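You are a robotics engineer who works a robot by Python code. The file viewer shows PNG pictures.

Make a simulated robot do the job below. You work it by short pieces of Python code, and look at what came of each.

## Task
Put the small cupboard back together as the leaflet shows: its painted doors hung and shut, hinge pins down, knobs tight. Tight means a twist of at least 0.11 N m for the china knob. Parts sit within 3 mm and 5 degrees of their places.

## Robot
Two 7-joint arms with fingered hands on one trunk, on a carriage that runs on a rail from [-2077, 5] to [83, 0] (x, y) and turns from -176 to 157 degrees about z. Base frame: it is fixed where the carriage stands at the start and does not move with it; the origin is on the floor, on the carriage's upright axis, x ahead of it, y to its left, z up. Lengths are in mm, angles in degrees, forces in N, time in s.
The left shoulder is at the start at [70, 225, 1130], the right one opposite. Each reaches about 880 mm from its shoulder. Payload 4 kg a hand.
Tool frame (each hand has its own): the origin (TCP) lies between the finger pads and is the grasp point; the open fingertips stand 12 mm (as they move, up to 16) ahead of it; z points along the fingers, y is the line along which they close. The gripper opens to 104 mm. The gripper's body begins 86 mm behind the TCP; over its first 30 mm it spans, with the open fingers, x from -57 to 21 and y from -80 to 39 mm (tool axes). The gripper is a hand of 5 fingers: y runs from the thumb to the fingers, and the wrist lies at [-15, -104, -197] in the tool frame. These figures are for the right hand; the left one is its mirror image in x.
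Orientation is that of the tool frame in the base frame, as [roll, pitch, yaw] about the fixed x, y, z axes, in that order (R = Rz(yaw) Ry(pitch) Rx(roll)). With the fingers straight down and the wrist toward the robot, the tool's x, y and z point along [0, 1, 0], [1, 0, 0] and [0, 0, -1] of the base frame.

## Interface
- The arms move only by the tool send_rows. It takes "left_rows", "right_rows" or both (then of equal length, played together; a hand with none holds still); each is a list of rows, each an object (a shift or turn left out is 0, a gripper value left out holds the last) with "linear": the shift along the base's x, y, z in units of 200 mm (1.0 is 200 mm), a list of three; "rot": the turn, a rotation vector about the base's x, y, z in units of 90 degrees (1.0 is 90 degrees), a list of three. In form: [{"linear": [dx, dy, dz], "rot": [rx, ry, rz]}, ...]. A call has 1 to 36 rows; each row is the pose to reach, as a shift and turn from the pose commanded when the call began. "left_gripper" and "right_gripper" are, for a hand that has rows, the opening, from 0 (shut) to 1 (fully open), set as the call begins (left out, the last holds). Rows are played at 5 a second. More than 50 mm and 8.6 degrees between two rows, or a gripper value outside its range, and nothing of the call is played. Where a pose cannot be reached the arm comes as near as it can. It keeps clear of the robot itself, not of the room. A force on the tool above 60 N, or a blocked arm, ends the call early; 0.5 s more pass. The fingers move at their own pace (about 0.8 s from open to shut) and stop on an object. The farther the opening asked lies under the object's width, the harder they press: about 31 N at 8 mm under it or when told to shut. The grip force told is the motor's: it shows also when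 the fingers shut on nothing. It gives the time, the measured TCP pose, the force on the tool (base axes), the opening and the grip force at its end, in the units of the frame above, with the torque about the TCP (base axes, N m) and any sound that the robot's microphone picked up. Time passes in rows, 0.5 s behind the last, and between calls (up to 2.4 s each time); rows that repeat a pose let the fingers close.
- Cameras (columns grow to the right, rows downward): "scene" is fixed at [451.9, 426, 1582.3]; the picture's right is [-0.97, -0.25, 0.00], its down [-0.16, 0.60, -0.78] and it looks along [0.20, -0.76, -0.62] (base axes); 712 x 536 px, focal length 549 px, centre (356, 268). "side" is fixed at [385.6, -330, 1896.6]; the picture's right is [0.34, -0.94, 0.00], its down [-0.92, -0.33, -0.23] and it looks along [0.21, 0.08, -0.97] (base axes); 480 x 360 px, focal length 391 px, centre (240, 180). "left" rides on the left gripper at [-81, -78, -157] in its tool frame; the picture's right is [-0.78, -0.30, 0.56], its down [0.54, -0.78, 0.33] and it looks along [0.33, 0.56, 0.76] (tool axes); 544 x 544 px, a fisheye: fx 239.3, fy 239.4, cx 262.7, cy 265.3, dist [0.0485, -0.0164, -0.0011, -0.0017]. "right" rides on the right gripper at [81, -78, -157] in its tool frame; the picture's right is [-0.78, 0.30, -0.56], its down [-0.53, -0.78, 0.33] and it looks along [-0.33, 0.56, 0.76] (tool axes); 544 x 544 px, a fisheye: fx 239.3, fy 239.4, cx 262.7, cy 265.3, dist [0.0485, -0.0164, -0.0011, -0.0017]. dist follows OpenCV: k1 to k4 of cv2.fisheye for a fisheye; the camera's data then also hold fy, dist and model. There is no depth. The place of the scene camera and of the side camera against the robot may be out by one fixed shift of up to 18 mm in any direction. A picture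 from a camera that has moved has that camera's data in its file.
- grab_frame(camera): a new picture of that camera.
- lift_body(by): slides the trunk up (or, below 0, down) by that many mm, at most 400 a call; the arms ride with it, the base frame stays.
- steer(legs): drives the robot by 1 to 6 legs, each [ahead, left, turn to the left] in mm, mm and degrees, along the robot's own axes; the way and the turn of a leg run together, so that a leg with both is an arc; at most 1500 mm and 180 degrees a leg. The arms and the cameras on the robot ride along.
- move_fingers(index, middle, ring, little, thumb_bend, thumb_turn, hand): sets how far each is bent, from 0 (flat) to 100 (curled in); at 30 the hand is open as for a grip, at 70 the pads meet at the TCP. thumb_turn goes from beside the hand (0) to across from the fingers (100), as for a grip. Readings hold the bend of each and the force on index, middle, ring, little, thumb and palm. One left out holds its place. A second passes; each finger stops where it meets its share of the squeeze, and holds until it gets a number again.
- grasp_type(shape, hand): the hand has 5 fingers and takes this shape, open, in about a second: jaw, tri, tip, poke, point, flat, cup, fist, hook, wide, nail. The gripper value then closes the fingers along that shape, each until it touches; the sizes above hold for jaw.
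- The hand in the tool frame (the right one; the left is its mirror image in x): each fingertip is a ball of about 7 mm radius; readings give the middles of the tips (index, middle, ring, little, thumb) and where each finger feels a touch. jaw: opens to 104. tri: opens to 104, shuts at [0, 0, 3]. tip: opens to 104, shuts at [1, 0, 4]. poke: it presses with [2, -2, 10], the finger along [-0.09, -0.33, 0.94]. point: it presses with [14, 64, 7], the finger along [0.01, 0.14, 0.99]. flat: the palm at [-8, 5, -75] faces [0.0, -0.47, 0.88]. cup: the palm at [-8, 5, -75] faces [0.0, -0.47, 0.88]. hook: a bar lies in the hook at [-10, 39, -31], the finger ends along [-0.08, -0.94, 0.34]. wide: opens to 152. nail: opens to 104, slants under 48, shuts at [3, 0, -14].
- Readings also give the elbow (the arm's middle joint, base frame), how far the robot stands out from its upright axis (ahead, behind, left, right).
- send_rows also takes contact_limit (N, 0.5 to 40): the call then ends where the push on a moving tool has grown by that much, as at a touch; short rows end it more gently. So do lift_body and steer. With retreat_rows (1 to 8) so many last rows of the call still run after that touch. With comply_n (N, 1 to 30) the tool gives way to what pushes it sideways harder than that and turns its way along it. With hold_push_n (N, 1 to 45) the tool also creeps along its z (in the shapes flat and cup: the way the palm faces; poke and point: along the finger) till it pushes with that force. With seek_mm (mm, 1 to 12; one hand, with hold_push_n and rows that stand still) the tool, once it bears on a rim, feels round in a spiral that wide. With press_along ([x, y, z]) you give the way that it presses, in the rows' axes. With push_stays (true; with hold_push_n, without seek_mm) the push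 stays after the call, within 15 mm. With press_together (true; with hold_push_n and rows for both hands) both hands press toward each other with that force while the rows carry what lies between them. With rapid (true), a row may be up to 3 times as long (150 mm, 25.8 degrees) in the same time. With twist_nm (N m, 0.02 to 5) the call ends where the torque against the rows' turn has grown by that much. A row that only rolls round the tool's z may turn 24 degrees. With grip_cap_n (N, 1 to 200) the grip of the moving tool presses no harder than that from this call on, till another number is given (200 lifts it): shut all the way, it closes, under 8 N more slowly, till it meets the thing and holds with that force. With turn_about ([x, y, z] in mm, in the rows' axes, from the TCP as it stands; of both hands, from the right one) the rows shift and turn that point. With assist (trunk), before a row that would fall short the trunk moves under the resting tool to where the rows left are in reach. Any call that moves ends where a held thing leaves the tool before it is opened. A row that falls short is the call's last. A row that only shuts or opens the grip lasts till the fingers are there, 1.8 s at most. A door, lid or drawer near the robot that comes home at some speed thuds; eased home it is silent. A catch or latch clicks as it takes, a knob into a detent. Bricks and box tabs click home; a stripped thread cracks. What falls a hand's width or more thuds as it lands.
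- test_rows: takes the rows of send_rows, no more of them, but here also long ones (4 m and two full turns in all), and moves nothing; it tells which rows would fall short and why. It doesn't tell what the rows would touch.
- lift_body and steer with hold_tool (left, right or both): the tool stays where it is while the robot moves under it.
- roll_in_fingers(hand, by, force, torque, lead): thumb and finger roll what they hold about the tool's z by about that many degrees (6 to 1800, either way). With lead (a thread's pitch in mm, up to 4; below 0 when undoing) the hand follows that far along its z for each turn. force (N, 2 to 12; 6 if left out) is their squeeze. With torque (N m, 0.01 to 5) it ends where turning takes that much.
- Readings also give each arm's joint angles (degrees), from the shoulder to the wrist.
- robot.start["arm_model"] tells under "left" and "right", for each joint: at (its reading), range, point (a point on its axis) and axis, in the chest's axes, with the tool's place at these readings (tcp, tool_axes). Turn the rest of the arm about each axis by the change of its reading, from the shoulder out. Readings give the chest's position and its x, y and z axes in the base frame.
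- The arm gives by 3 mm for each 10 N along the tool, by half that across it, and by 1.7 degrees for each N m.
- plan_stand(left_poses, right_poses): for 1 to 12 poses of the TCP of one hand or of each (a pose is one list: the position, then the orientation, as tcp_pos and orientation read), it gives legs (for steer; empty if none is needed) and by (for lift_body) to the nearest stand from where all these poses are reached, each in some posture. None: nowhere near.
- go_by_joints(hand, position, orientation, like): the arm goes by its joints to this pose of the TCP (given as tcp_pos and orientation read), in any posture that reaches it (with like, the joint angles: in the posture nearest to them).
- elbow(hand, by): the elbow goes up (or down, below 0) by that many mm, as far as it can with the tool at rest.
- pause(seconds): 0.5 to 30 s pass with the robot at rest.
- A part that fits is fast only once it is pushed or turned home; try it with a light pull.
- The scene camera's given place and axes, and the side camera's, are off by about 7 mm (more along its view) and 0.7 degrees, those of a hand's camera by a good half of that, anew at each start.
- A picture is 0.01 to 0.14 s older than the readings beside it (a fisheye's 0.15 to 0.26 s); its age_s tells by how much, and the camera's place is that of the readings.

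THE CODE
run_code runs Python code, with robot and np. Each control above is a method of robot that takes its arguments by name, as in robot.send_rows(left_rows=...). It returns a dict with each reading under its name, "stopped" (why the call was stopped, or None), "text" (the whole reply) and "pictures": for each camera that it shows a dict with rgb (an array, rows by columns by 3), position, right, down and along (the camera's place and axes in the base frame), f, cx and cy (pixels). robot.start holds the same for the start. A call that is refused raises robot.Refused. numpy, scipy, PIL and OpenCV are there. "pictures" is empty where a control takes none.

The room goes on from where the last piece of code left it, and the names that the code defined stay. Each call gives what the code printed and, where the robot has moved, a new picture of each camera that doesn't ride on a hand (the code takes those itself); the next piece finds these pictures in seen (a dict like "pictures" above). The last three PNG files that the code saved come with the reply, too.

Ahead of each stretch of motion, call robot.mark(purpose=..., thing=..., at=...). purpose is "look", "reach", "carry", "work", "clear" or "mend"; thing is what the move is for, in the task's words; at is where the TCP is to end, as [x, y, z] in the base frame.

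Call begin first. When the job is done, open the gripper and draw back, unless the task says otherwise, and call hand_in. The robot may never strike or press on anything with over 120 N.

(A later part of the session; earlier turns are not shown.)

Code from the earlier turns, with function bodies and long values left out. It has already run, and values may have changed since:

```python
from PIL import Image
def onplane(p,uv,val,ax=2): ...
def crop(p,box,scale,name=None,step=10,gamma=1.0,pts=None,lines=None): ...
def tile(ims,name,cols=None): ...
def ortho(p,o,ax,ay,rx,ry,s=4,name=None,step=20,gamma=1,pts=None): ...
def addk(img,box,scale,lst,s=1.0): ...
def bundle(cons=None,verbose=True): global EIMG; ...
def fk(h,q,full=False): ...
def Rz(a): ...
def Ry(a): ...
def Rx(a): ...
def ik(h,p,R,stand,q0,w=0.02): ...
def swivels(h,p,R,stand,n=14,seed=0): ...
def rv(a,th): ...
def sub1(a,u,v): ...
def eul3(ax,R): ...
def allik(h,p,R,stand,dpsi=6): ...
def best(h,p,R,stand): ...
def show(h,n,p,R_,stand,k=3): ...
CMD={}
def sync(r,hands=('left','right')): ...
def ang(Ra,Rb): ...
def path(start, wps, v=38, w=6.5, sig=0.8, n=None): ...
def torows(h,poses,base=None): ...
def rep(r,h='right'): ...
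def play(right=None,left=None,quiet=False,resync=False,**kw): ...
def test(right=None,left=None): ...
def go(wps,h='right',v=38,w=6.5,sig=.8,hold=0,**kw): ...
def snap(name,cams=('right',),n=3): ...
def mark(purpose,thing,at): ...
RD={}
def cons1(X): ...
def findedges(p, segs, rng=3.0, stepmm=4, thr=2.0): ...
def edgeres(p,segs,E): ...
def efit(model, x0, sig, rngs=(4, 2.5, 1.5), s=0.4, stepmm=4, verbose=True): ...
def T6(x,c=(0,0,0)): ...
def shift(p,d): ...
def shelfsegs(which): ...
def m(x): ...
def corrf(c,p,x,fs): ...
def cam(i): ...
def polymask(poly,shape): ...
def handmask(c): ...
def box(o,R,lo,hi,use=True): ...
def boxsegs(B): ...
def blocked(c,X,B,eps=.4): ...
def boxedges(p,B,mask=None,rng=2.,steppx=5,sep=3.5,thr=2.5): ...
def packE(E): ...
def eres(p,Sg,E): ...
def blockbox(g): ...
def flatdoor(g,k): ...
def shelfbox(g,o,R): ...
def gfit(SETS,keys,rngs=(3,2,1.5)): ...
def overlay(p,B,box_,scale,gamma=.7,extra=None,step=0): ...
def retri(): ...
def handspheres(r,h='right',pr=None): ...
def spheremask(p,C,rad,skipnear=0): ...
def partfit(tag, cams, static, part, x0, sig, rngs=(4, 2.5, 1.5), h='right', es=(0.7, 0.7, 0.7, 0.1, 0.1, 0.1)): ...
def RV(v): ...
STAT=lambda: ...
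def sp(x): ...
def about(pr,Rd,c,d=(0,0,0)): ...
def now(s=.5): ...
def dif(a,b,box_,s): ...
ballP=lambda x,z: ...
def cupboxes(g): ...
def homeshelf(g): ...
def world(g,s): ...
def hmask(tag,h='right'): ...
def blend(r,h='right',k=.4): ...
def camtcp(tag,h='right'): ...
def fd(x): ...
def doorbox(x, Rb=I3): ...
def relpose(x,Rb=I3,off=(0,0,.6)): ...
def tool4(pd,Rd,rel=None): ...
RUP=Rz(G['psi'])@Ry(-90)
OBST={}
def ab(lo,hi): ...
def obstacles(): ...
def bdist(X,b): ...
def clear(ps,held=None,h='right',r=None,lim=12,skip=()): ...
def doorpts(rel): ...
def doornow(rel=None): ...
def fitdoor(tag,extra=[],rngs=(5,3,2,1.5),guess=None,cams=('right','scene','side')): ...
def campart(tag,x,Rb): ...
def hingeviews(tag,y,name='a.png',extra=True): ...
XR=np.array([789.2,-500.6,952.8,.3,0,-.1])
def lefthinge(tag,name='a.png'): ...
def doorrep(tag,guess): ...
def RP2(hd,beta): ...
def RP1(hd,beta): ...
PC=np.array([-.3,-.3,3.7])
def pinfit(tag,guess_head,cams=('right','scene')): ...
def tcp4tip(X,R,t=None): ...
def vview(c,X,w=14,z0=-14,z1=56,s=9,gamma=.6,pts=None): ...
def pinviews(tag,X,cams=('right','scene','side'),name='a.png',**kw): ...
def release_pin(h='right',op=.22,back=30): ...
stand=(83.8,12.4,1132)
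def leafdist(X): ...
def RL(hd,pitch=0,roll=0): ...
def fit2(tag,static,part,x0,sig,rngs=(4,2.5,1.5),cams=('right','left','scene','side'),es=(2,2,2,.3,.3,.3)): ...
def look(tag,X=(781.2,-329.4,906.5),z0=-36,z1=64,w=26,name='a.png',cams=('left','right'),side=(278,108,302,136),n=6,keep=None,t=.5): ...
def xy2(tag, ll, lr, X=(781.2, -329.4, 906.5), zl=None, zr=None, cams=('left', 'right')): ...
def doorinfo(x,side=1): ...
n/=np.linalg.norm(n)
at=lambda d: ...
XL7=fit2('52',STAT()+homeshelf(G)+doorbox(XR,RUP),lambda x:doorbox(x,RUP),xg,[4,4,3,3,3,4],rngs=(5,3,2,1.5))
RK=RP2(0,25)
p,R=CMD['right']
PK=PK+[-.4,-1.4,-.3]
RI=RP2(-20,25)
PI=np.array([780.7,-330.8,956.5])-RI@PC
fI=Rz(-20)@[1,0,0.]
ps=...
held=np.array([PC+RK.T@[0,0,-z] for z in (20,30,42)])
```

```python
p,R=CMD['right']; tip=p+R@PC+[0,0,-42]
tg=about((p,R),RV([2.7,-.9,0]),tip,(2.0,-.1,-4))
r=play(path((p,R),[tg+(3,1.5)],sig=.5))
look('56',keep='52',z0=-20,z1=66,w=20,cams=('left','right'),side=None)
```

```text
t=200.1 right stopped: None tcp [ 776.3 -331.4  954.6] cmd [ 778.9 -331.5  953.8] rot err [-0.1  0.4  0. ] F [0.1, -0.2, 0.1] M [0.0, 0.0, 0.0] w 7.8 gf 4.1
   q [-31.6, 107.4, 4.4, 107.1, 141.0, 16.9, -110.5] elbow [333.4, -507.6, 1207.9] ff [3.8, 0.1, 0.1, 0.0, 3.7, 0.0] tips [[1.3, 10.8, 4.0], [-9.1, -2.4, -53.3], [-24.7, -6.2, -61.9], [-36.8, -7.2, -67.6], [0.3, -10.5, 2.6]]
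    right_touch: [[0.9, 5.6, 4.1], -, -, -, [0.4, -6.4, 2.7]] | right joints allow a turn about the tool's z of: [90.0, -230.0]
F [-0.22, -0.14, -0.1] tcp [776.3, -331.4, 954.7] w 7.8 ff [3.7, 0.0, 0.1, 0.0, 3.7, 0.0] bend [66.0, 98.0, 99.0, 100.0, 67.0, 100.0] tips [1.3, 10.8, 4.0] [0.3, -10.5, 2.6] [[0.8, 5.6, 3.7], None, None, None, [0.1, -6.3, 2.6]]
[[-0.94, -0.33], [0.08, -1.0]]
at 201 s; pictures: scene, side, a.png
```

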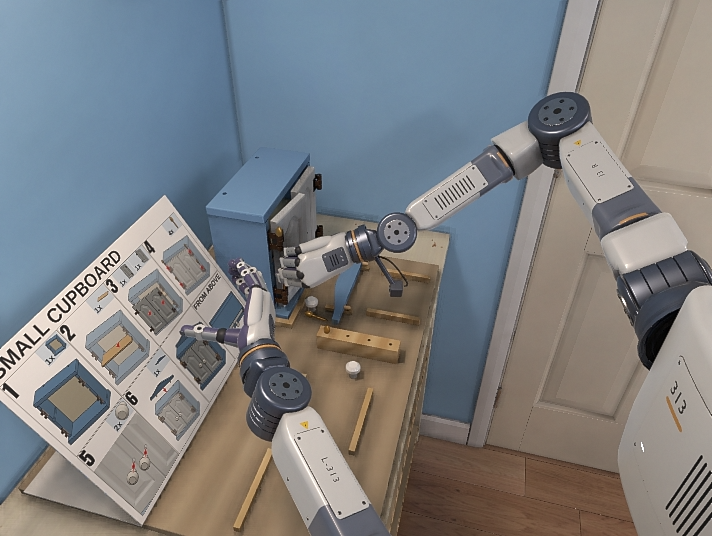

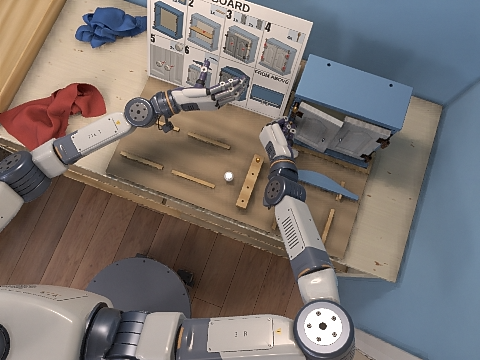

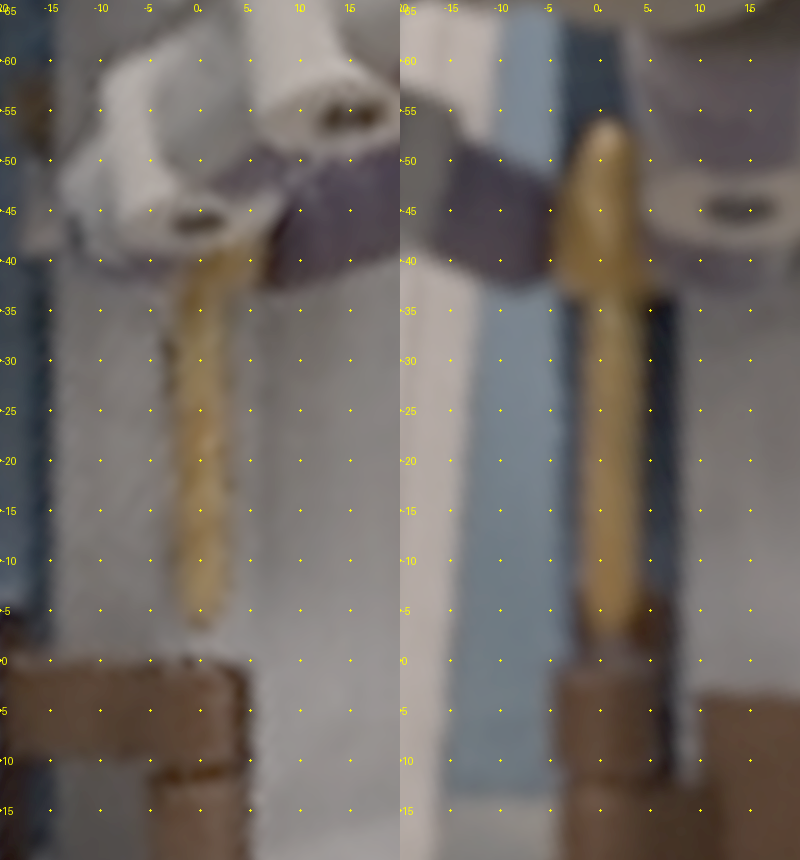

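```python
p,R=CMD['right']
r=play([(p+np.array([.3,.2,-19])*k/7,R) for k in range(1,8)],contact_limit=3)
look('57',keep='52',z0=-40,z1=46,w=20,cams=('left','right'),side=None)
```

```text
t=202.4 right stopped: None tcp [ 778.8 -329.6  934.8] cmd [ 779.2 -331.3  934.8] rot err [ 0.   0.3 -0. ] F [0.5, 0.7, -0.6] M [0.02, 0.05, 0.02] w 7.9 gf 3.6
   q [-38.1, 106.5, 8.9, 106.1, 137.8, 18.3, -108.8] elbow [341.7, -506.7, 1199.1] ff [3.8, 0.1, 0.1, 0.0, 3.9, 0.0] tips [[1.3, 10.8, 4.0], [-9.1, -2.4, -53.3], [-24.7, -6.2, -61.9], [-36.8, -7.2, -67.6], [0.3, -10.5, 2.6]]
    right_touch: [[1.7, 5.6, 3.9], -, -, -, [-0.7, -6.4, 2.7]] | right joints allow a turn about the tool's z of: [80.0, -210.0]
F [-0.33, 0.06, 0.93] tcp [778.5, -329.6, 934.9] w 6.5 ff [4.1, 0.0, 0.0, 0.1, 4.3, 0.0] bend [66.0, 98.0, 99.0, 100.0, 68.0, 100.0] tips [1.3, 10.8, 4.0] [0.3, -10.5, 2.6] [[0.5, 6.0, 4.0], None, None, None, [0.0, -5.8, 3.6]]
[[-0.94, -0.33], [0.08, -1.0]]
at 203 s; pictures: scene, side, a.png
```

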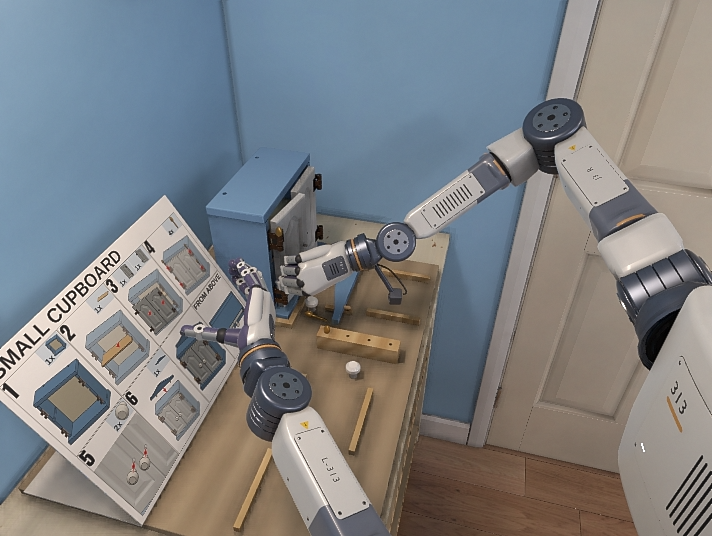

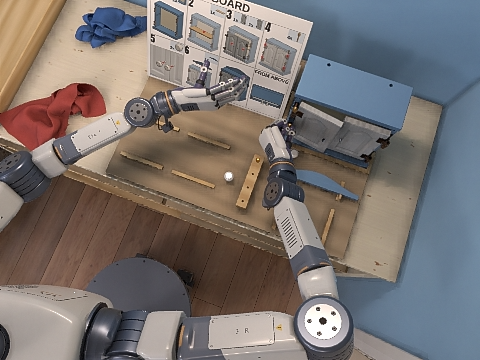

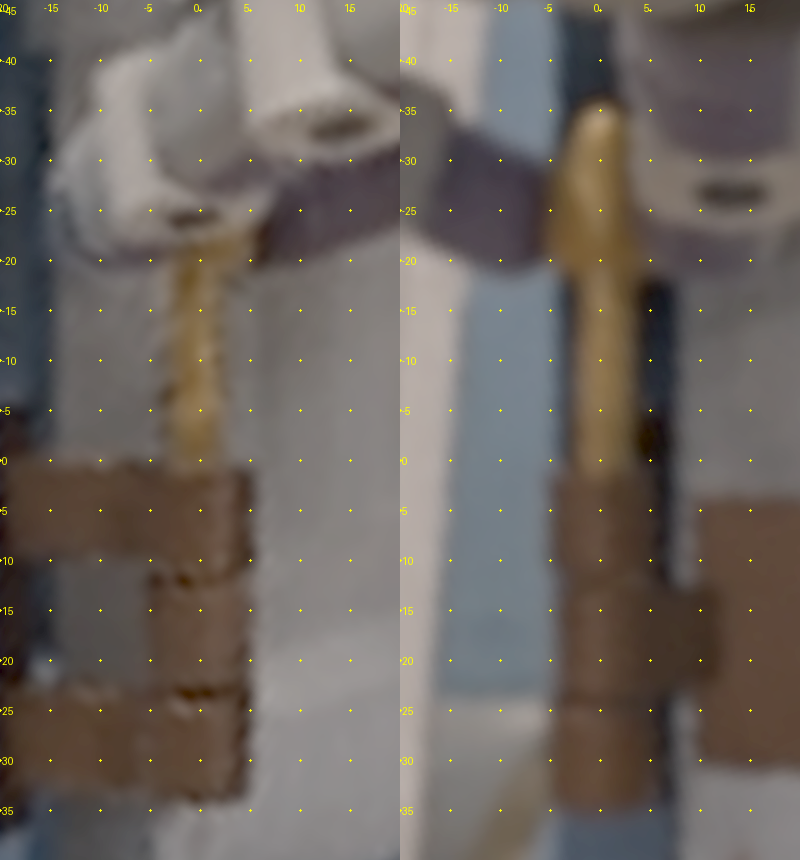

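```python
p,R=CMD['right']; mark('work','hinge pin',p+[0,0,-20])
r=play([(p+np.array([-.4,-.4,-20])*k/7,R) for k in range(1,8)],contact_limit=4)
look('58',keep='52',z0=-40,z1=30,w=20,cams=('left','right'),side=None)
```

```text
t=204.8 right stopped: None tcp [ 778.2 -330.9  916.1] cmd [ 778.8 -331.7  914.8] rot err [0.  0.2 0.1] F [-0.8, 2.8, 2.0] M [0.02, -0.02, -0.04] w 7.4 gf 7.3
   q [-44.9, 105.9, 13.2, 104.9, 133.4, 20.0, -105.8] elbow [346.6, -507.0, 1184.3] ff [6.3, 0.1, 0.1, 0.1, 4.9, 0.0] tips [[1.3, 10.8, 4.0], [-8.3, -3.0, -56.2], [-25.2, -4.7, -63.5], [-36.3, -7.1, -68.2], [0.2, -9.6, 3.1]]
    right_touch: [[1.2, 6.5, 4.2], -, -, -, [0.5, -4.8, 2.8]] | right joints allow a turn about the tool's z of: [70.0, -190.0]
F [-1.08, 1.65, 2.77] tcp [777.9, -330.8, 916.3] w 4.3 ff [8.5, 0.0, 0.0, 0.0, 7.3, 0.0] bend [65.0, 100.0, 100.0, 100.0, 68.0, 100.0] tips [1.3, 11.0, 5.0] [0.2, -9.6, 3.1] [[1.0, 7.3, 4.3], None, None, None, [0.0, -4.6, 3.0]]
[[-0.94, -0.33], [0.09, -1.0]]
at 205 s; pictures: scene, side, a.png
```

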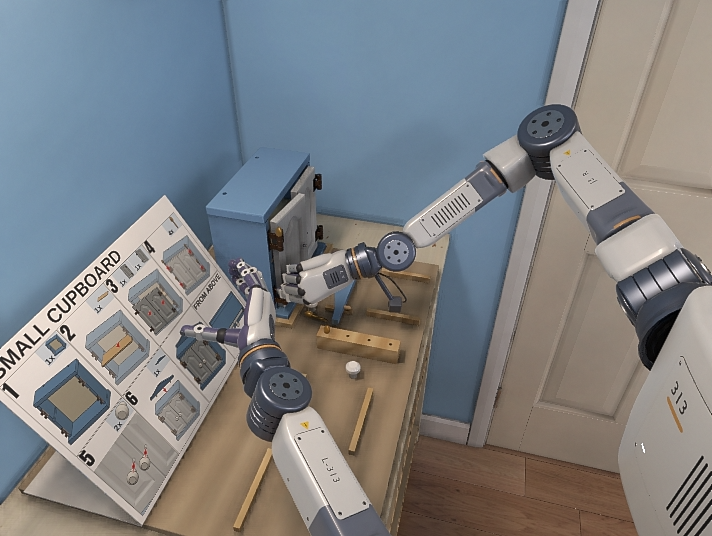

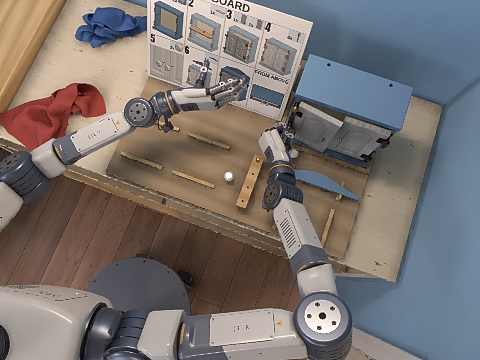

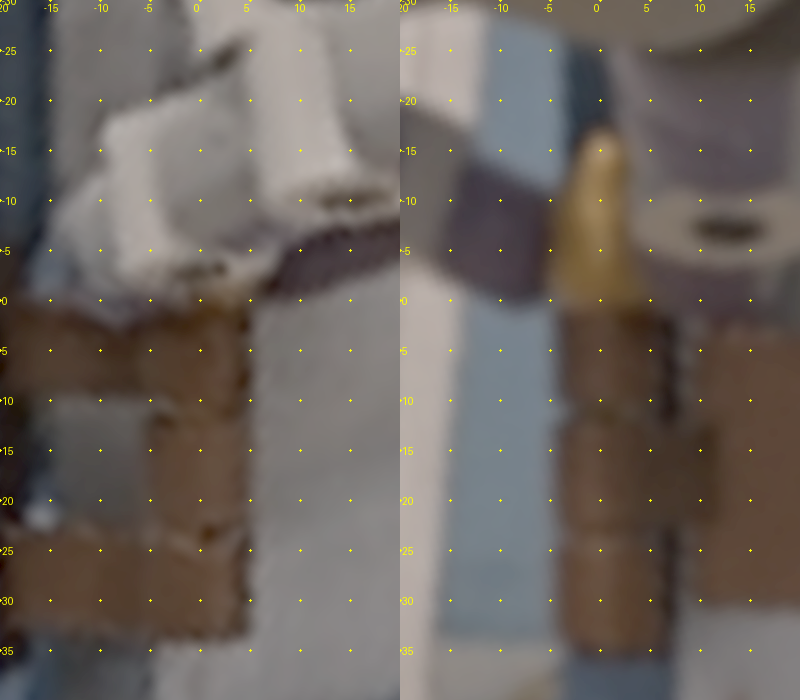

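```python
s=cam('scene52'); d=cam('side52')
crop(s,(400,180,560,480),3,'a.png',step=20,gamma=.8)
crop(d,(300,60,480,330),4,'b.png',step=20,gamma=.8)
for uv in ((468,445),(485,447),(430,436),(466,444)): print('floor',uv,onplane(s,uv,0))
for uv in ((449,233),(400,226),(330,216)): print('table',uv,onplane(s,uv,832))
for uv in ((442,106),(396,281)): print('side table',onplane(d,uv,832))
for hd in (0,4,8):
    R=RP2(hd,25); 
    for z in (955,915,1082,1042):
        p=np.array([781,-559.7,z])-R@PC; w=p+R@[-15,-104,-197]; print(hd,z,w); 
        if hd==4: show('right','g',p,R,stand)
```

```text
floor (468, 445) [ 346.17 -732.63    0.  ]
floor (485, 447) [ 290.76 -739.66   -0.  ]
floor (430, 436) [ 473.82 -734.43    0.  ]
floor (466, 444) [ 353.   -734.76    0.  ]
table (449, 233) [ 505.25 -719.71  832.  ]
table (400, 226) [ 626.31 -717.6   832.  ]
table (330, 216) [ 806.15 -714.45  832.  ]
side table [1035.53 -732.83  832.  ]
side table [ 506.55 -736.78  832.  ]
0 955 [ 605.32 -663.4  1053.14]
0 915 [ 605.32 -663.4  1013.14]
0 1082 [ 605.32 -663.4  1180.14]
0 1042 [ 605.32 -663.4  1140.14]
4 955 [ 612.98 -675.4  1053.14]
g          -1 m4 [66, 41, 76, 42, 16, -111, -166] e[470, -389, 1036] | m21 [36, 58, 25, 42, 92, -89, -150] e[377, -465, 1001] | m6 [49, 79, -51, 42, 157, -70, -164] e[339, -513, 1089]
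g          1 m5 [82, 41, 99, 42, 157, 110, 0] e[488, -383, 1094] | m39 [32, 72, -12, 42, -47, 75, 24] e[343, -503, 1049] | m39 [71, 81, -83, 42, -10, 69, 12] e[342, -514, 1109]
4 915 [ 612.98 -675.4  1013.14]
g          -1 m4 [59, 42, 74, 38, 24, -107, -168] e[455, -397, 1012] | m16 [35, 55, 28, 38, 88, -89, -156] e[382, -455, 988] | m5 [40, 74, -39, 38, 153, -71, -167] e[346, -505, 1063]
g          1 m4 [76, 42, 102, 38, 160, 107, -2] e[480, -390, 1070] | m35 [30, 66, -2, 38, -57, 78, 21] e[353, -488, 1020] | m35 [68, 78, -90, 38, -1, 69, 5] e[354, -507, 1098]
4 1082 [ 612.98 -675.4  1180.14]
g          -1 m4 [68, 49, 46, 44, 45, -110, -145] e[456, -420, 1067] | m30 [53, 74, -14, 44, 119, -83, -141] e[358, -504, 1089] | m9 [107, 82, -100, 44, 154, -74, -152] e[336, -517, 1148]
g          1 m4 [106, 40, 100, 44, 134, 110, 3] e[483, -383, 1197] | m41 [107, 82, -100, 44, -26, 74, 28] e[336, -517, 1148] | m8 [-58, 135, -58, 44, 99, 98, -3] e[449, -408, 1246]
4 1042 [ 612.98 -675.4  1140.14]
g          -1 m4 [65, 46, 54, 45, 39, -111, -150] e[459, -410, 1049] | m29 [42, 68, 6, 45, 108, -86, -143] e[365, -492, 1052] | m9 [83, 83, -79, 45, 155, -72, -155] e[334, -518, 1128]
g          1 m4 [99, 40, 99, 45, 141, 111, 1] e[490, -381, 1166] | m42 [83, 83, -79, 45, -25, 72, 25] e[334, -518, 1128] | m6 [-60, 133, -51, 45, 94, 95, -7] e[447, -417, 1232]
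8 955 [ 621.46 -686.84 1053.14]
8 915 [ 621.46 -686.84 1013.14]
8 1082 [ 621.46 -686.84 1180.14]
8 1042 [ 621.46 -686.84 1140.14]
at 205 s; pictures: a.png, b.png
```

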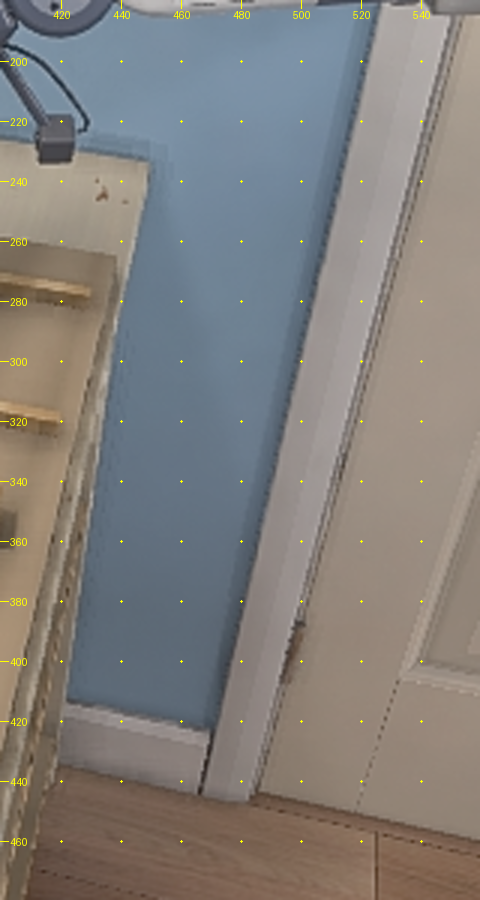

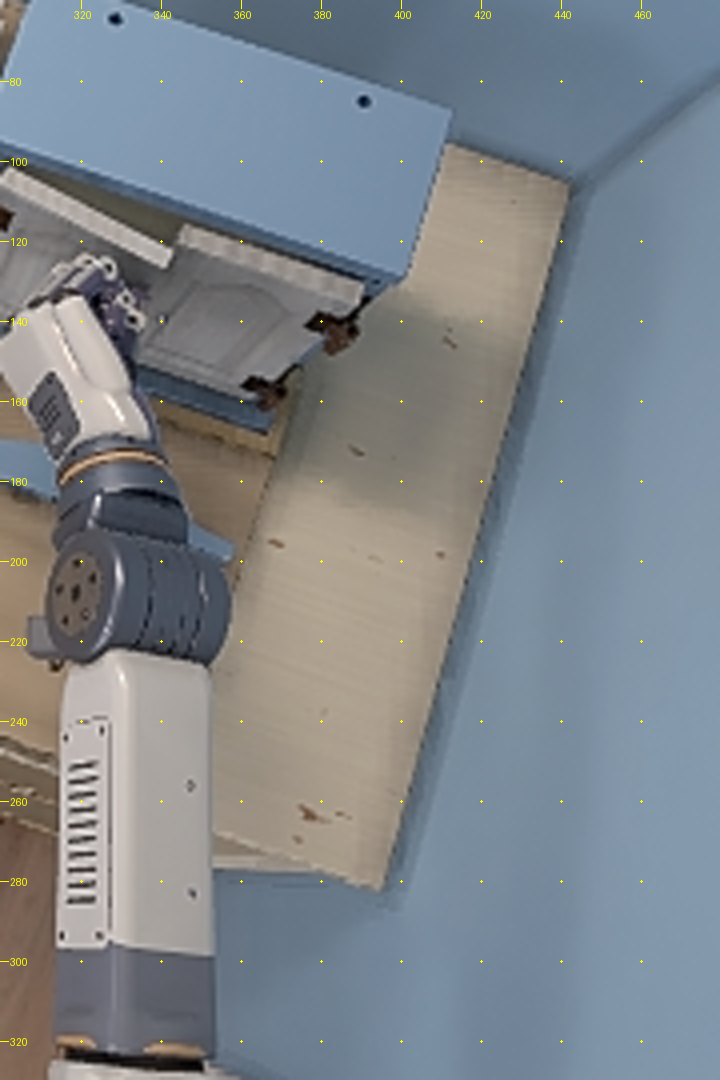

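```python
OBST.pop('pins',None); OBST['hll']=ab((776,-334.7,873),(803,-324.2,925))
PK=np.array([681.5,-283.0,875.5])-RK@PC
p,R=CMD['right']
mark('clear','hinge pin',p-fI*30+[0,0,6])
play([(p+[0,.6,.5],R)]*2,right_gripper=.2,quiet=True)
p,R=CMD['right']
ps=path(CMD['right'],[(p-fI*8+[0,0,1],R,6),(p-fI*32+[0,0,8],R,18),(PK+[2,-4,42],RK,30),(PK+[0,0,18],RK,16),(PK,RK,7)],sig=.7)
clear(ps[2:],r=RD['53'],lim=14); print(robot.test_rows(right_rows=torows('right',ps))['text'][:100])
mark('reach','hinge pin',PK)
r=play(ps)
look('59',X=(682.4,-281.1,866.9),z0=-14,z1=40,w=26,cams=('right','scene','left'),side=None,keep='52')
o=[vview(cam(c+'59'),(781.2,-329.4,906.5),w=22,z0=-45,z1=150,s=5,gamma=.55) for c in ('left','scene')]; tile([a for a,b in o],'b.png')
```

```text
10 rows; near: {('hand', 'cup8'): (11.6, 0, 17), ('hand', 'hll'): (9.4, 0, 17), ('hand', 'block'): (-0.2, 9, 17), ('hand', 'battens'): (13.6, 9, 88)}
every row is in reach
right fingertips at the last pose, as now bent (base frame): [[681.0, -264.0, 
t=209.7 right stopped: None tcp [ 677.4 -282.7  877.5] cmd [ 678.  -282.7  876.8] rot err [ 0.1 -0.  -0. ] F [1.5, -0.3, -0.1] M [-0.04, 0.0, 0.0] w 19.6 gf 0.0
   q [2.6, 96.1, -37.1, 115.1, 73.1, 14.3, -68.0] elbow [281.9, -533.3, 1155.8] ff [0.0, 0.0, 0.0, 0.0, 0.2, 0.0] tips [[-0.4, 17.6, 3.9], [-9.5, -3.8, -47.6], [-24.5, -7.0, -56.4], [-35.9, -8.1, -61.8], [0.0, -18.0, 3.2]]
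    right joints allow a turn about the tool's z of: [270.0, -180.0]
F [0.0, 0.19, 0.4] tcp [677.5, -282.7, 877.5] w 19.6 ff [0.1, 0.1, 0.1, 0.0, 0.1, 0.0] bend [60.0, 93.0, 95.0, 96.0, 62.0, 100.0] tips [-0.4, 17.6, 3.9] [0.0, -18.0, 3.2] None
[[0.41, -0.91], [-0.95, -0.31], [-1.0, -0.02]]
at 210 s; pictures: scene, side, a.png, b.png
```

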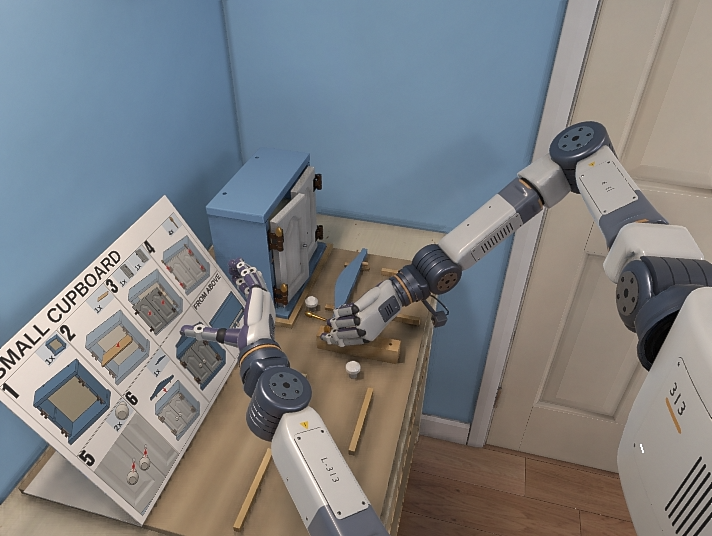

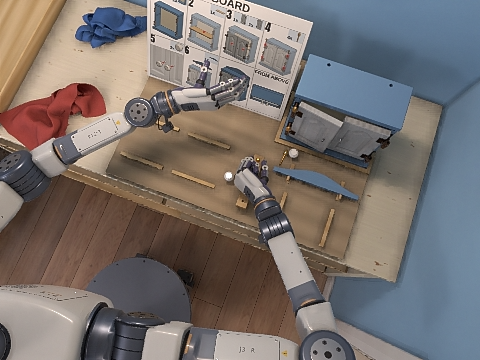

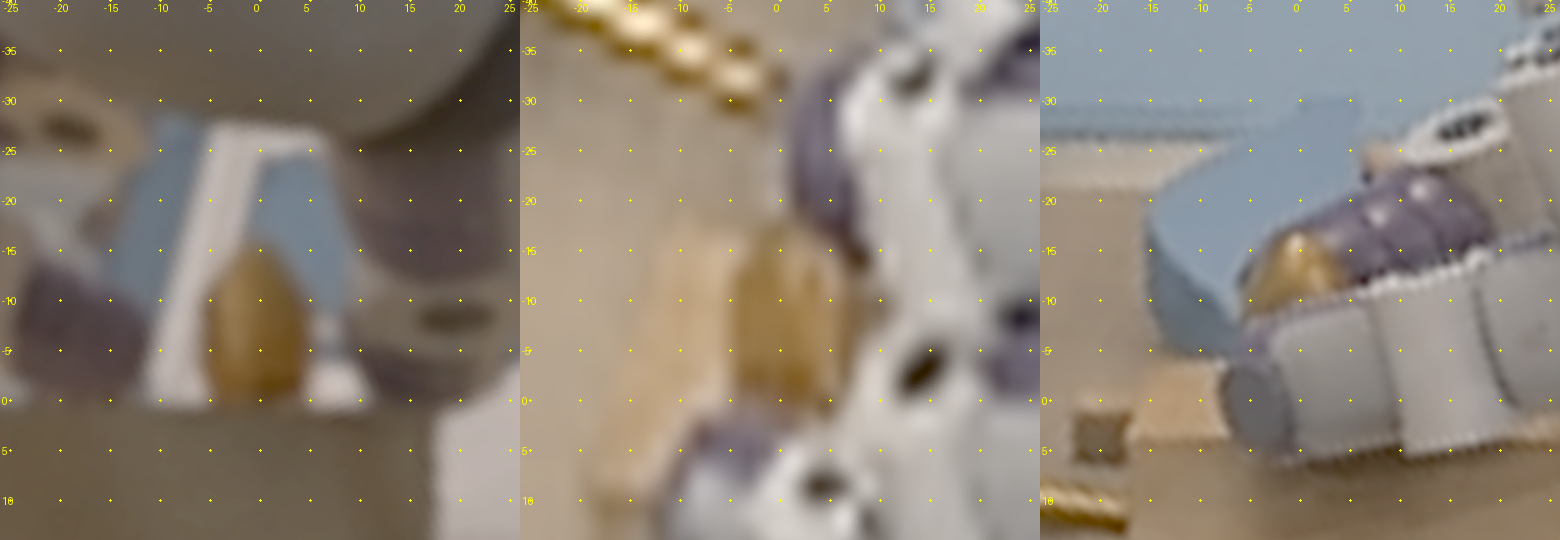

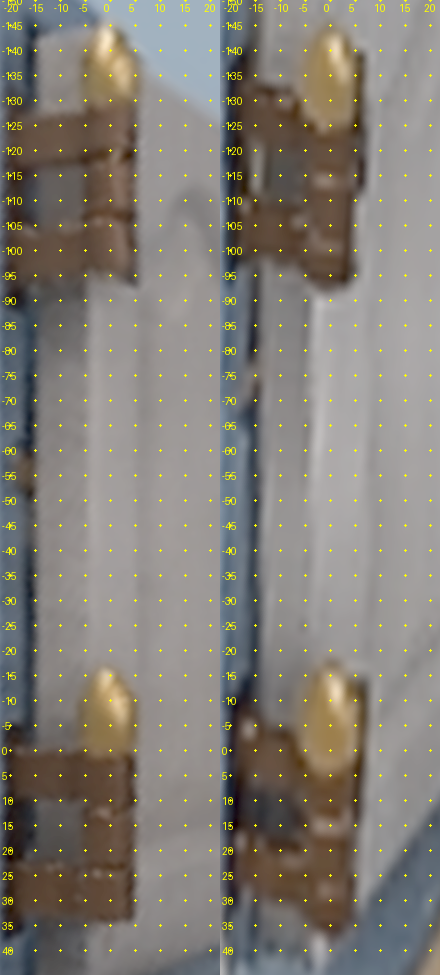

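```python
PK=PK+[-.5,-.4,.4]
r=play([(PK,RK)]*3,right_gripper=0,grip_cap_n=8)
OBST['hrl']=ab((776,-565,873),(803,-554.5,906.5)); OBST['hru']=ab((776,-565,1000),(803,-554.5,1034.3)); OBST['rd']=doorbox(XR,RUP)[0]
RI=RP2(5,25); fI=Rz(5)@[1,0,0.]; PI=np.array([781,-559.7-1.2,906.5+42+8])-RI@PC-fI*5
ps=path(CMD['right'],[(PK+[0,0,14],RK,7),(PK+[0,0,46],RK,14),(PK+[5,-35,75],None,28),(PI-fI*45+[0,25,6],RI,38),(PI-fI*18+[0,2,2],RI,24),(PI,RI,8)],sig=.7)
clear(ps[5:],held,r=RD['54'],lim=35); print(robot.test_rows(right_rows=torows('right',ps))['text'][:400])
```

```text
t=211.5 right stopped: None tcp [ 677.2 -282.4  878.5] cmd [ 677.5 -283.1  877.2] rot err [ 0.1 -0.  -0. ] F [0.8, 0.7, 0.3] M [0.03, 0.0, 0.01] w 6.3 gf 3.2
   q [2.5, 96.3, -37.1, 115.1, 72.9, 14.4, -67.7] elbow [284.0, -532.3, 1154.1] ff [4.5, 0.1, 0.0, 0.0, 3.3, 0.0] tips [[0.8, 9.7, 3.4], [-9.4, -3.1, -51.7], [-25.1, -6.5, -60.6], [-36.1, -7.6, -65.6], [0.8, -12.3, 3.3]]
    right_touch: [[0.9, 6.5, 5.0], -, -, -, [1.1, -7.1, 4.0]] | right joints allow a turn about the tool's z of: [270.0, -180.0]
13 rows; near: {('held', 'block'): (24.1, 0, 2), ('hand', 'wall'): (13.0, 12, 87), ('held', 'cup10'): (5.5, 12, 2), ('held', 'hrl'): (8.0, 12, 2), ('hand', 'cup11'): (16.0, 12, 65), ('hand', 'rd'): (6.9, 12, 17), ('hand', 'hru'): (16.3, 12, 65), ('held', 'rd'): (14.6, 12, 0), ('hand', 'cup2'): (19.1, 12, 83), ('held', 'cup2'): (26.2, 12, 0)}
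every row is in reach
right fingertips at the last pose, as now bent (base frame): [[774.0, -550.0, 956.0], [729.0, -567.0, 988.0], [729.0, -571.0, 1006.0], [728.0, -572.0, 1019.0], [776.0, -572.0, 957.0]]
at 211 s; pictures: scene, side
```

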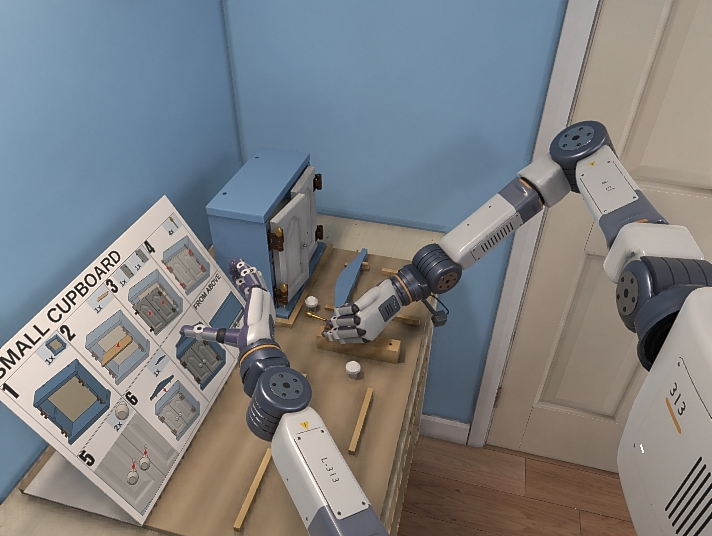

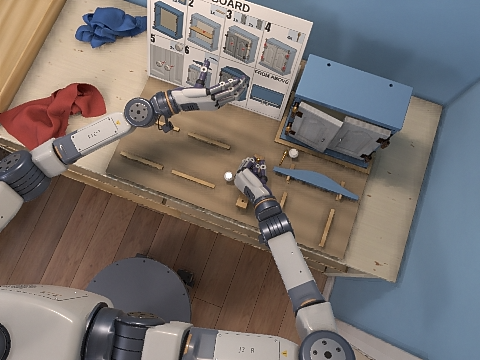

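```python
mark('carry','hinge pin',PI+fI*5+[0,0,-42])
r=play(ps)
HRL=(781,-559.7,906.5)
look('60',X=HRL,keep='52',z0=-36,z1=66,w=20,cams=('left','right','scene'),side=None)
```

```text
t=215.6 right stopped: None tcp [ 771.7 -561.1  959.6] cmd [ 772.5 -561.3  957.8] rot err [ 0.1  0.2 -0.2] F [-0.4, -0.2, 0.4] M [-0.03, 0.01, -0.01] w 7.6 gf 3.7
   q [-59.7, 112.4, -1.0, 41.4, 44.6, 75.7, -6.6] elbow [385.0, -486.6, 1176.7] ff [3.4, 0.1, 0.0, 0.1, 3.2, 0.1] tips [[0.8, 9.3, 3.2], [-7.4, -2.6, -54.0], [-24.8, -4.1, -62.5], [-36.6, -7.5, -67.7], [-0.3, -12.9, 2.9]]
    right_touch: [[0.7, 3.8, 4.8], -, -, -, [-0.2, -6.3, 4.1]] | right joints allow a turn about the tool's z of: [150.0, -310.0]
F [0.01, 0.05, -0.49] tcp [771.8, -561.3, 959.2] w 7.6 ff [3.3, 0.0, 0.0, 0.1, 3.2, 0.0] bend [67.0, 98.0, 100.0, 100.0, 66.0, 100.0] tips [0.8, 9.3, 3.2] [-0.3, -12.9, 2.9] [[1.5, 4.2, 4.1], None, None, None, [-0.2, -7.0, 4.4]]
[[-0.98, -0.19], [0.47, -0.88], [-0.95, -0.32]]
at 216 s; pictures: scene, side, a.png
```

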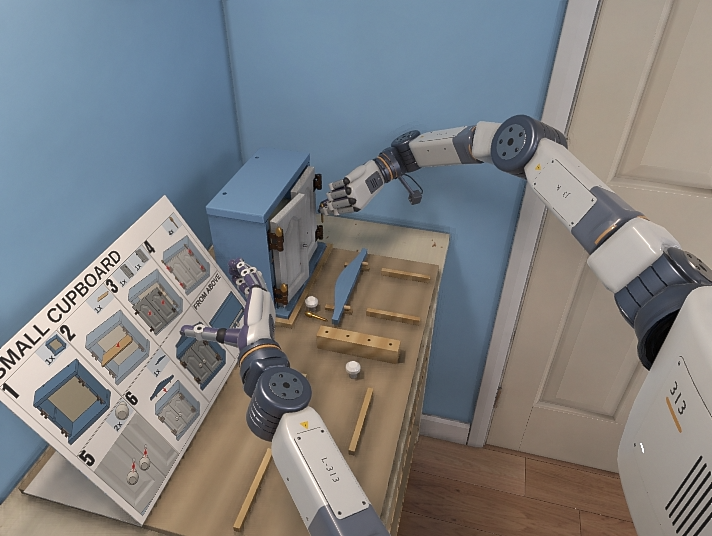

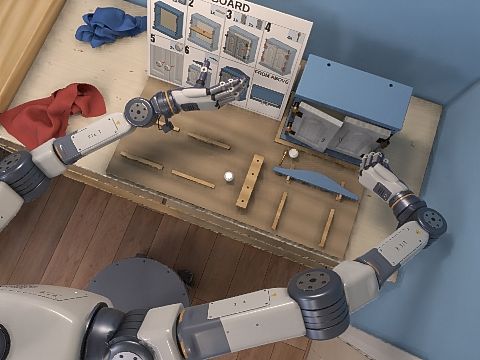

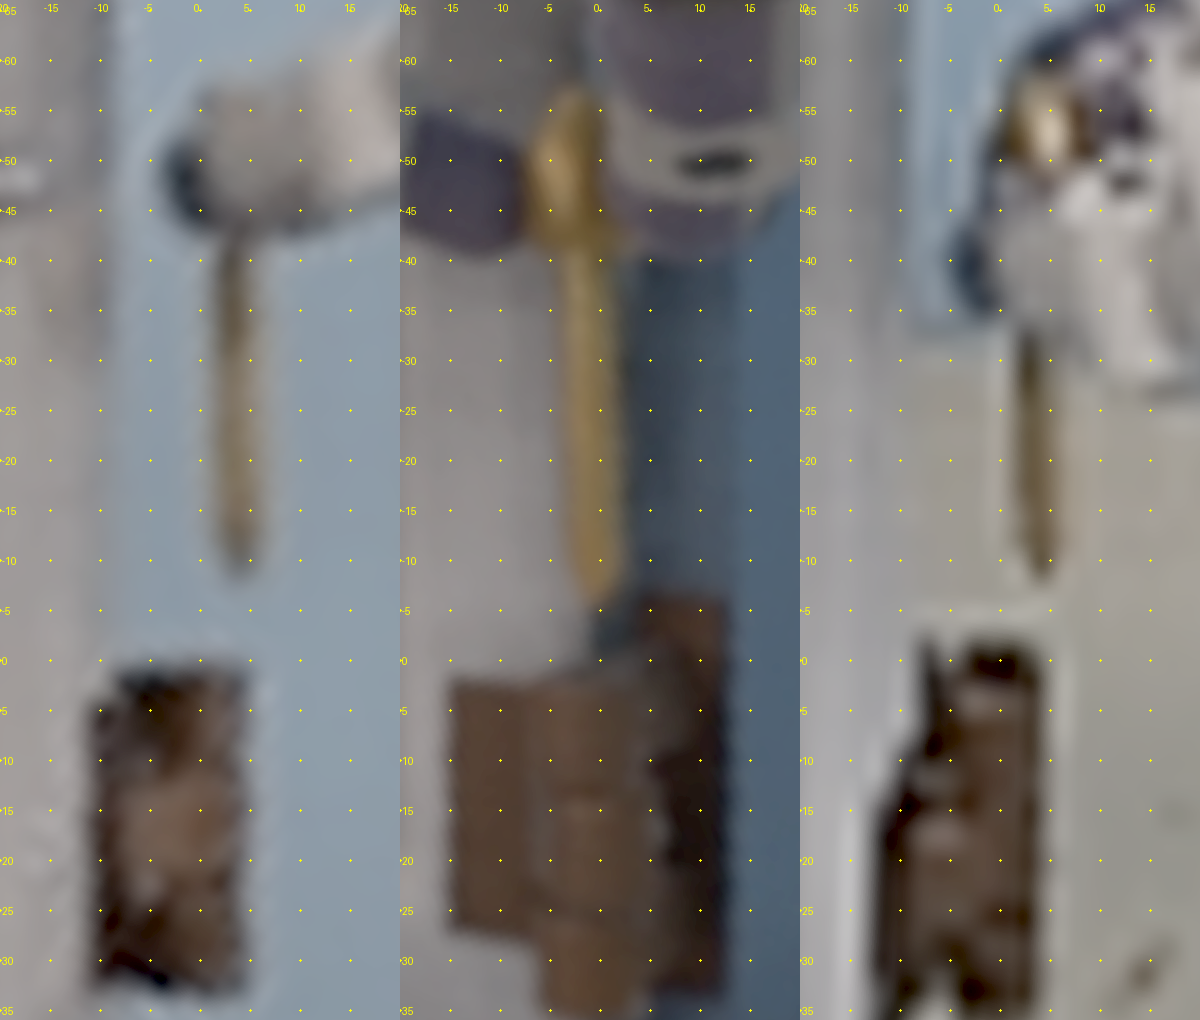

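```python
p,R=CMD['right']; tip=p+R@PC+[0,0,-42]
tg=about((p,R),RV([2.8,-.3,0]),tip,(3.9,3.0,-5))
r=play(path((p,R),[tg+(3,1.5)],sig=.5))
look('61',X=HRL,keep='52',z0=-36,z1=60,w=20,cams=('left','right','scene'),side=None)
im,_=vview(cam('right61'),HRL,w=18,z0=-38,z1=16,s=18,gamma=.4); a=np.array(im).astype(float); a=np.clip((a-70)*2.2,0,255); Image.fromarray(a.astype(np.uint8)).save('b.png')
```

```text
t=217.4 right stopped: None tcp [ 775.1 -560.2  954.2] cmd [ 776.2 -560.5  952.7] rot err [-0.3  0.2  0.3] F [1.1, -0.5, 0.5] M [-0.02, -0.05, -0.02] w 7.6 gf 3.8
   q [-67.5, 113.7, 1.3, 37.2, 50.8, 79.6, -6.3] elbow [395.1, -482.4, 1164.6] ff [3.3, 0.0, 0.0, 0.0, 3.2, 0.0] tips [[0.8, 9.3, 3.2], [-7.4, -2.6, -54.0], [-24.8, -4.1, -62.5], [-36.6, -7.5, -67.7], [-0.3, -12.9, 2.9]]
    right_touch: [[1.5, 4.5, 4.2], -, -, -, [-0.2, -7.4, 3.4]] | right joints allow a turn about the tool's z of: [0.0, -310.0]
F [-0.31, 0.19, -0.02] tcp [775.1, -560.4, 954.0] w 7.6 ff [3.2, 0.0, 0.1, 0.1, 3.2, 0.0] bend [67.0, 98.0, 100.0, 100.0, 66.0, 100.0] tips [0.8, 9.3, 3.2] [-0.3, -12.9, 2.9] [[0.5, 3.5, 4.3], None, None, None, [1.0, -6.1, 4.2]]
[[-0.98, -0.19], [0.48, -0.87], [-0.95, -0.32]]
at 218 s; pictures: scene, side, a.png, b.png
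```

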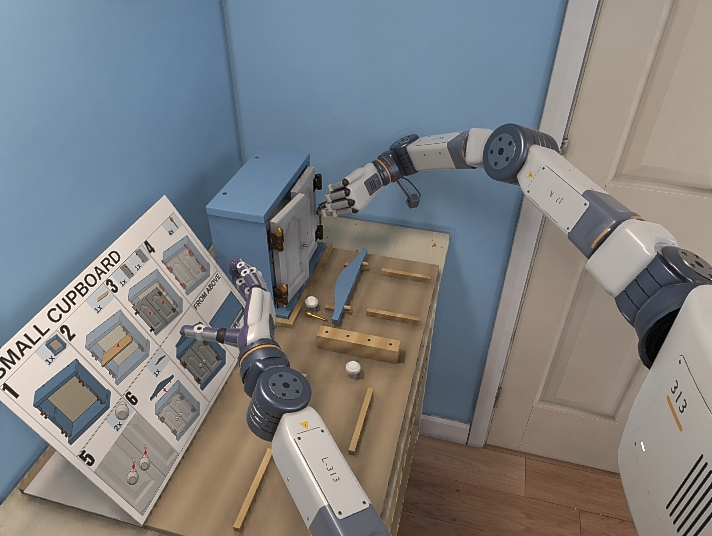

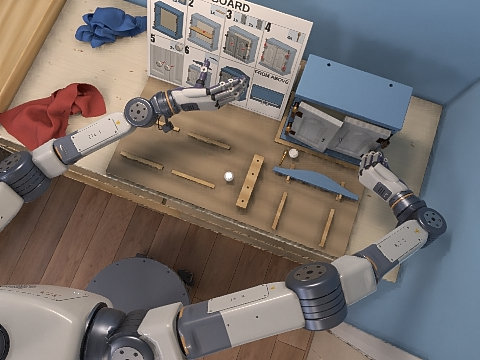

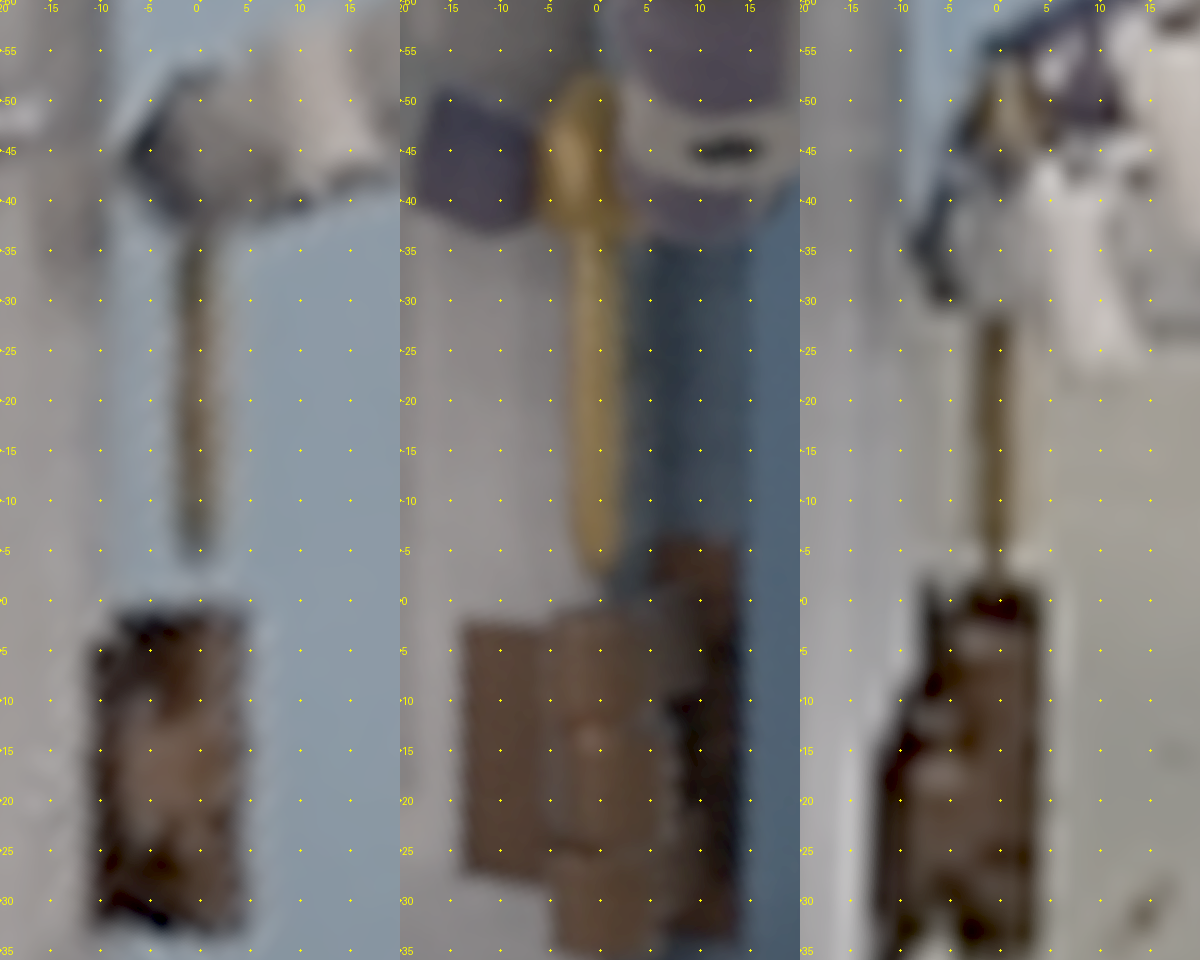

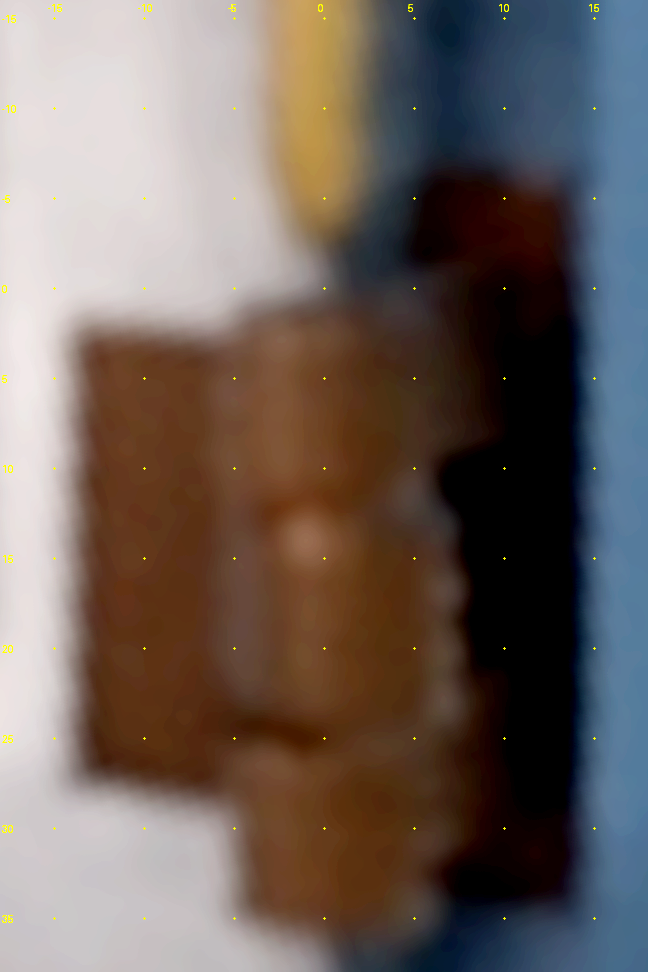

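```python
p,R=CMD['right']
r=play([(p+np.array([.3*min(1,k/1.5),-1.1*min(1,k/1.5),-z]),R) for k,z in enumerate((1,3,6,9,12,14,16,18,20,22),1)],contact_limit=3)
look('62',X=HRL,keep='52',z0=-36,z1=44,w=20,cams=('left','right','scene'),side=None)
```

```text
t=218.7 right stopped: None tcp [ 774.8 -560.2  953. ] cmd [ 774.8 -560.2  953. ] rot err [0. 0. 0.] F [0.6, -0.5, -0.2] M [-0.02, 0.01, -0.02] w 7.6 gf 4.1
   q [-66.7, 113.5, 1.0, 38.1, 50.6, 78.7, -6.5] elbow [395.6, -482.7, 1169.9] ff [3.4, 0.0, 0.1, 0.0, 3.2, 0.1] tips [[0.8, 9.3, 3.2], [-7.4, -2.6, -54.0], [-24.8, -4.1, -62.5], [-36.6, -7.5, -67.7], [-0.3, -12.9, 2.9]]
    right_touch: [[1.1, 3.5, 5.3], -, -, -, [-0.1, -7.1, 3.8]] | right hand out of reach, approached as far as the arm can: row 2 (row 2: joint 1 at its end (1 is at the shoulder); short by 3.0 mm and 0.0 degrees) | right joints allow a turn about the tool's z of: [0.0, -320.0]
F [0.26, 0.56, -0.27] tcp [774.9, -560.0, 953.1] w 7.6 ff [3.3, 0.0, 0.0, 0.0, 3.2, 0.0] bend [67.0, 98.0, 100.0, 100.0, 66.0, 100.0] tips [0.8, 9.3, 3.2] [-0.3, -12.9, 2.9] [[1.2, 4.2, 4.6], None, None, None, [0.3, -6.6, 4.4]]
[[-0.98, -0.19], [0.48, -0.88], [-0.95, -0.32]]
at 219 s; pictures: scene, side, a.png
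```

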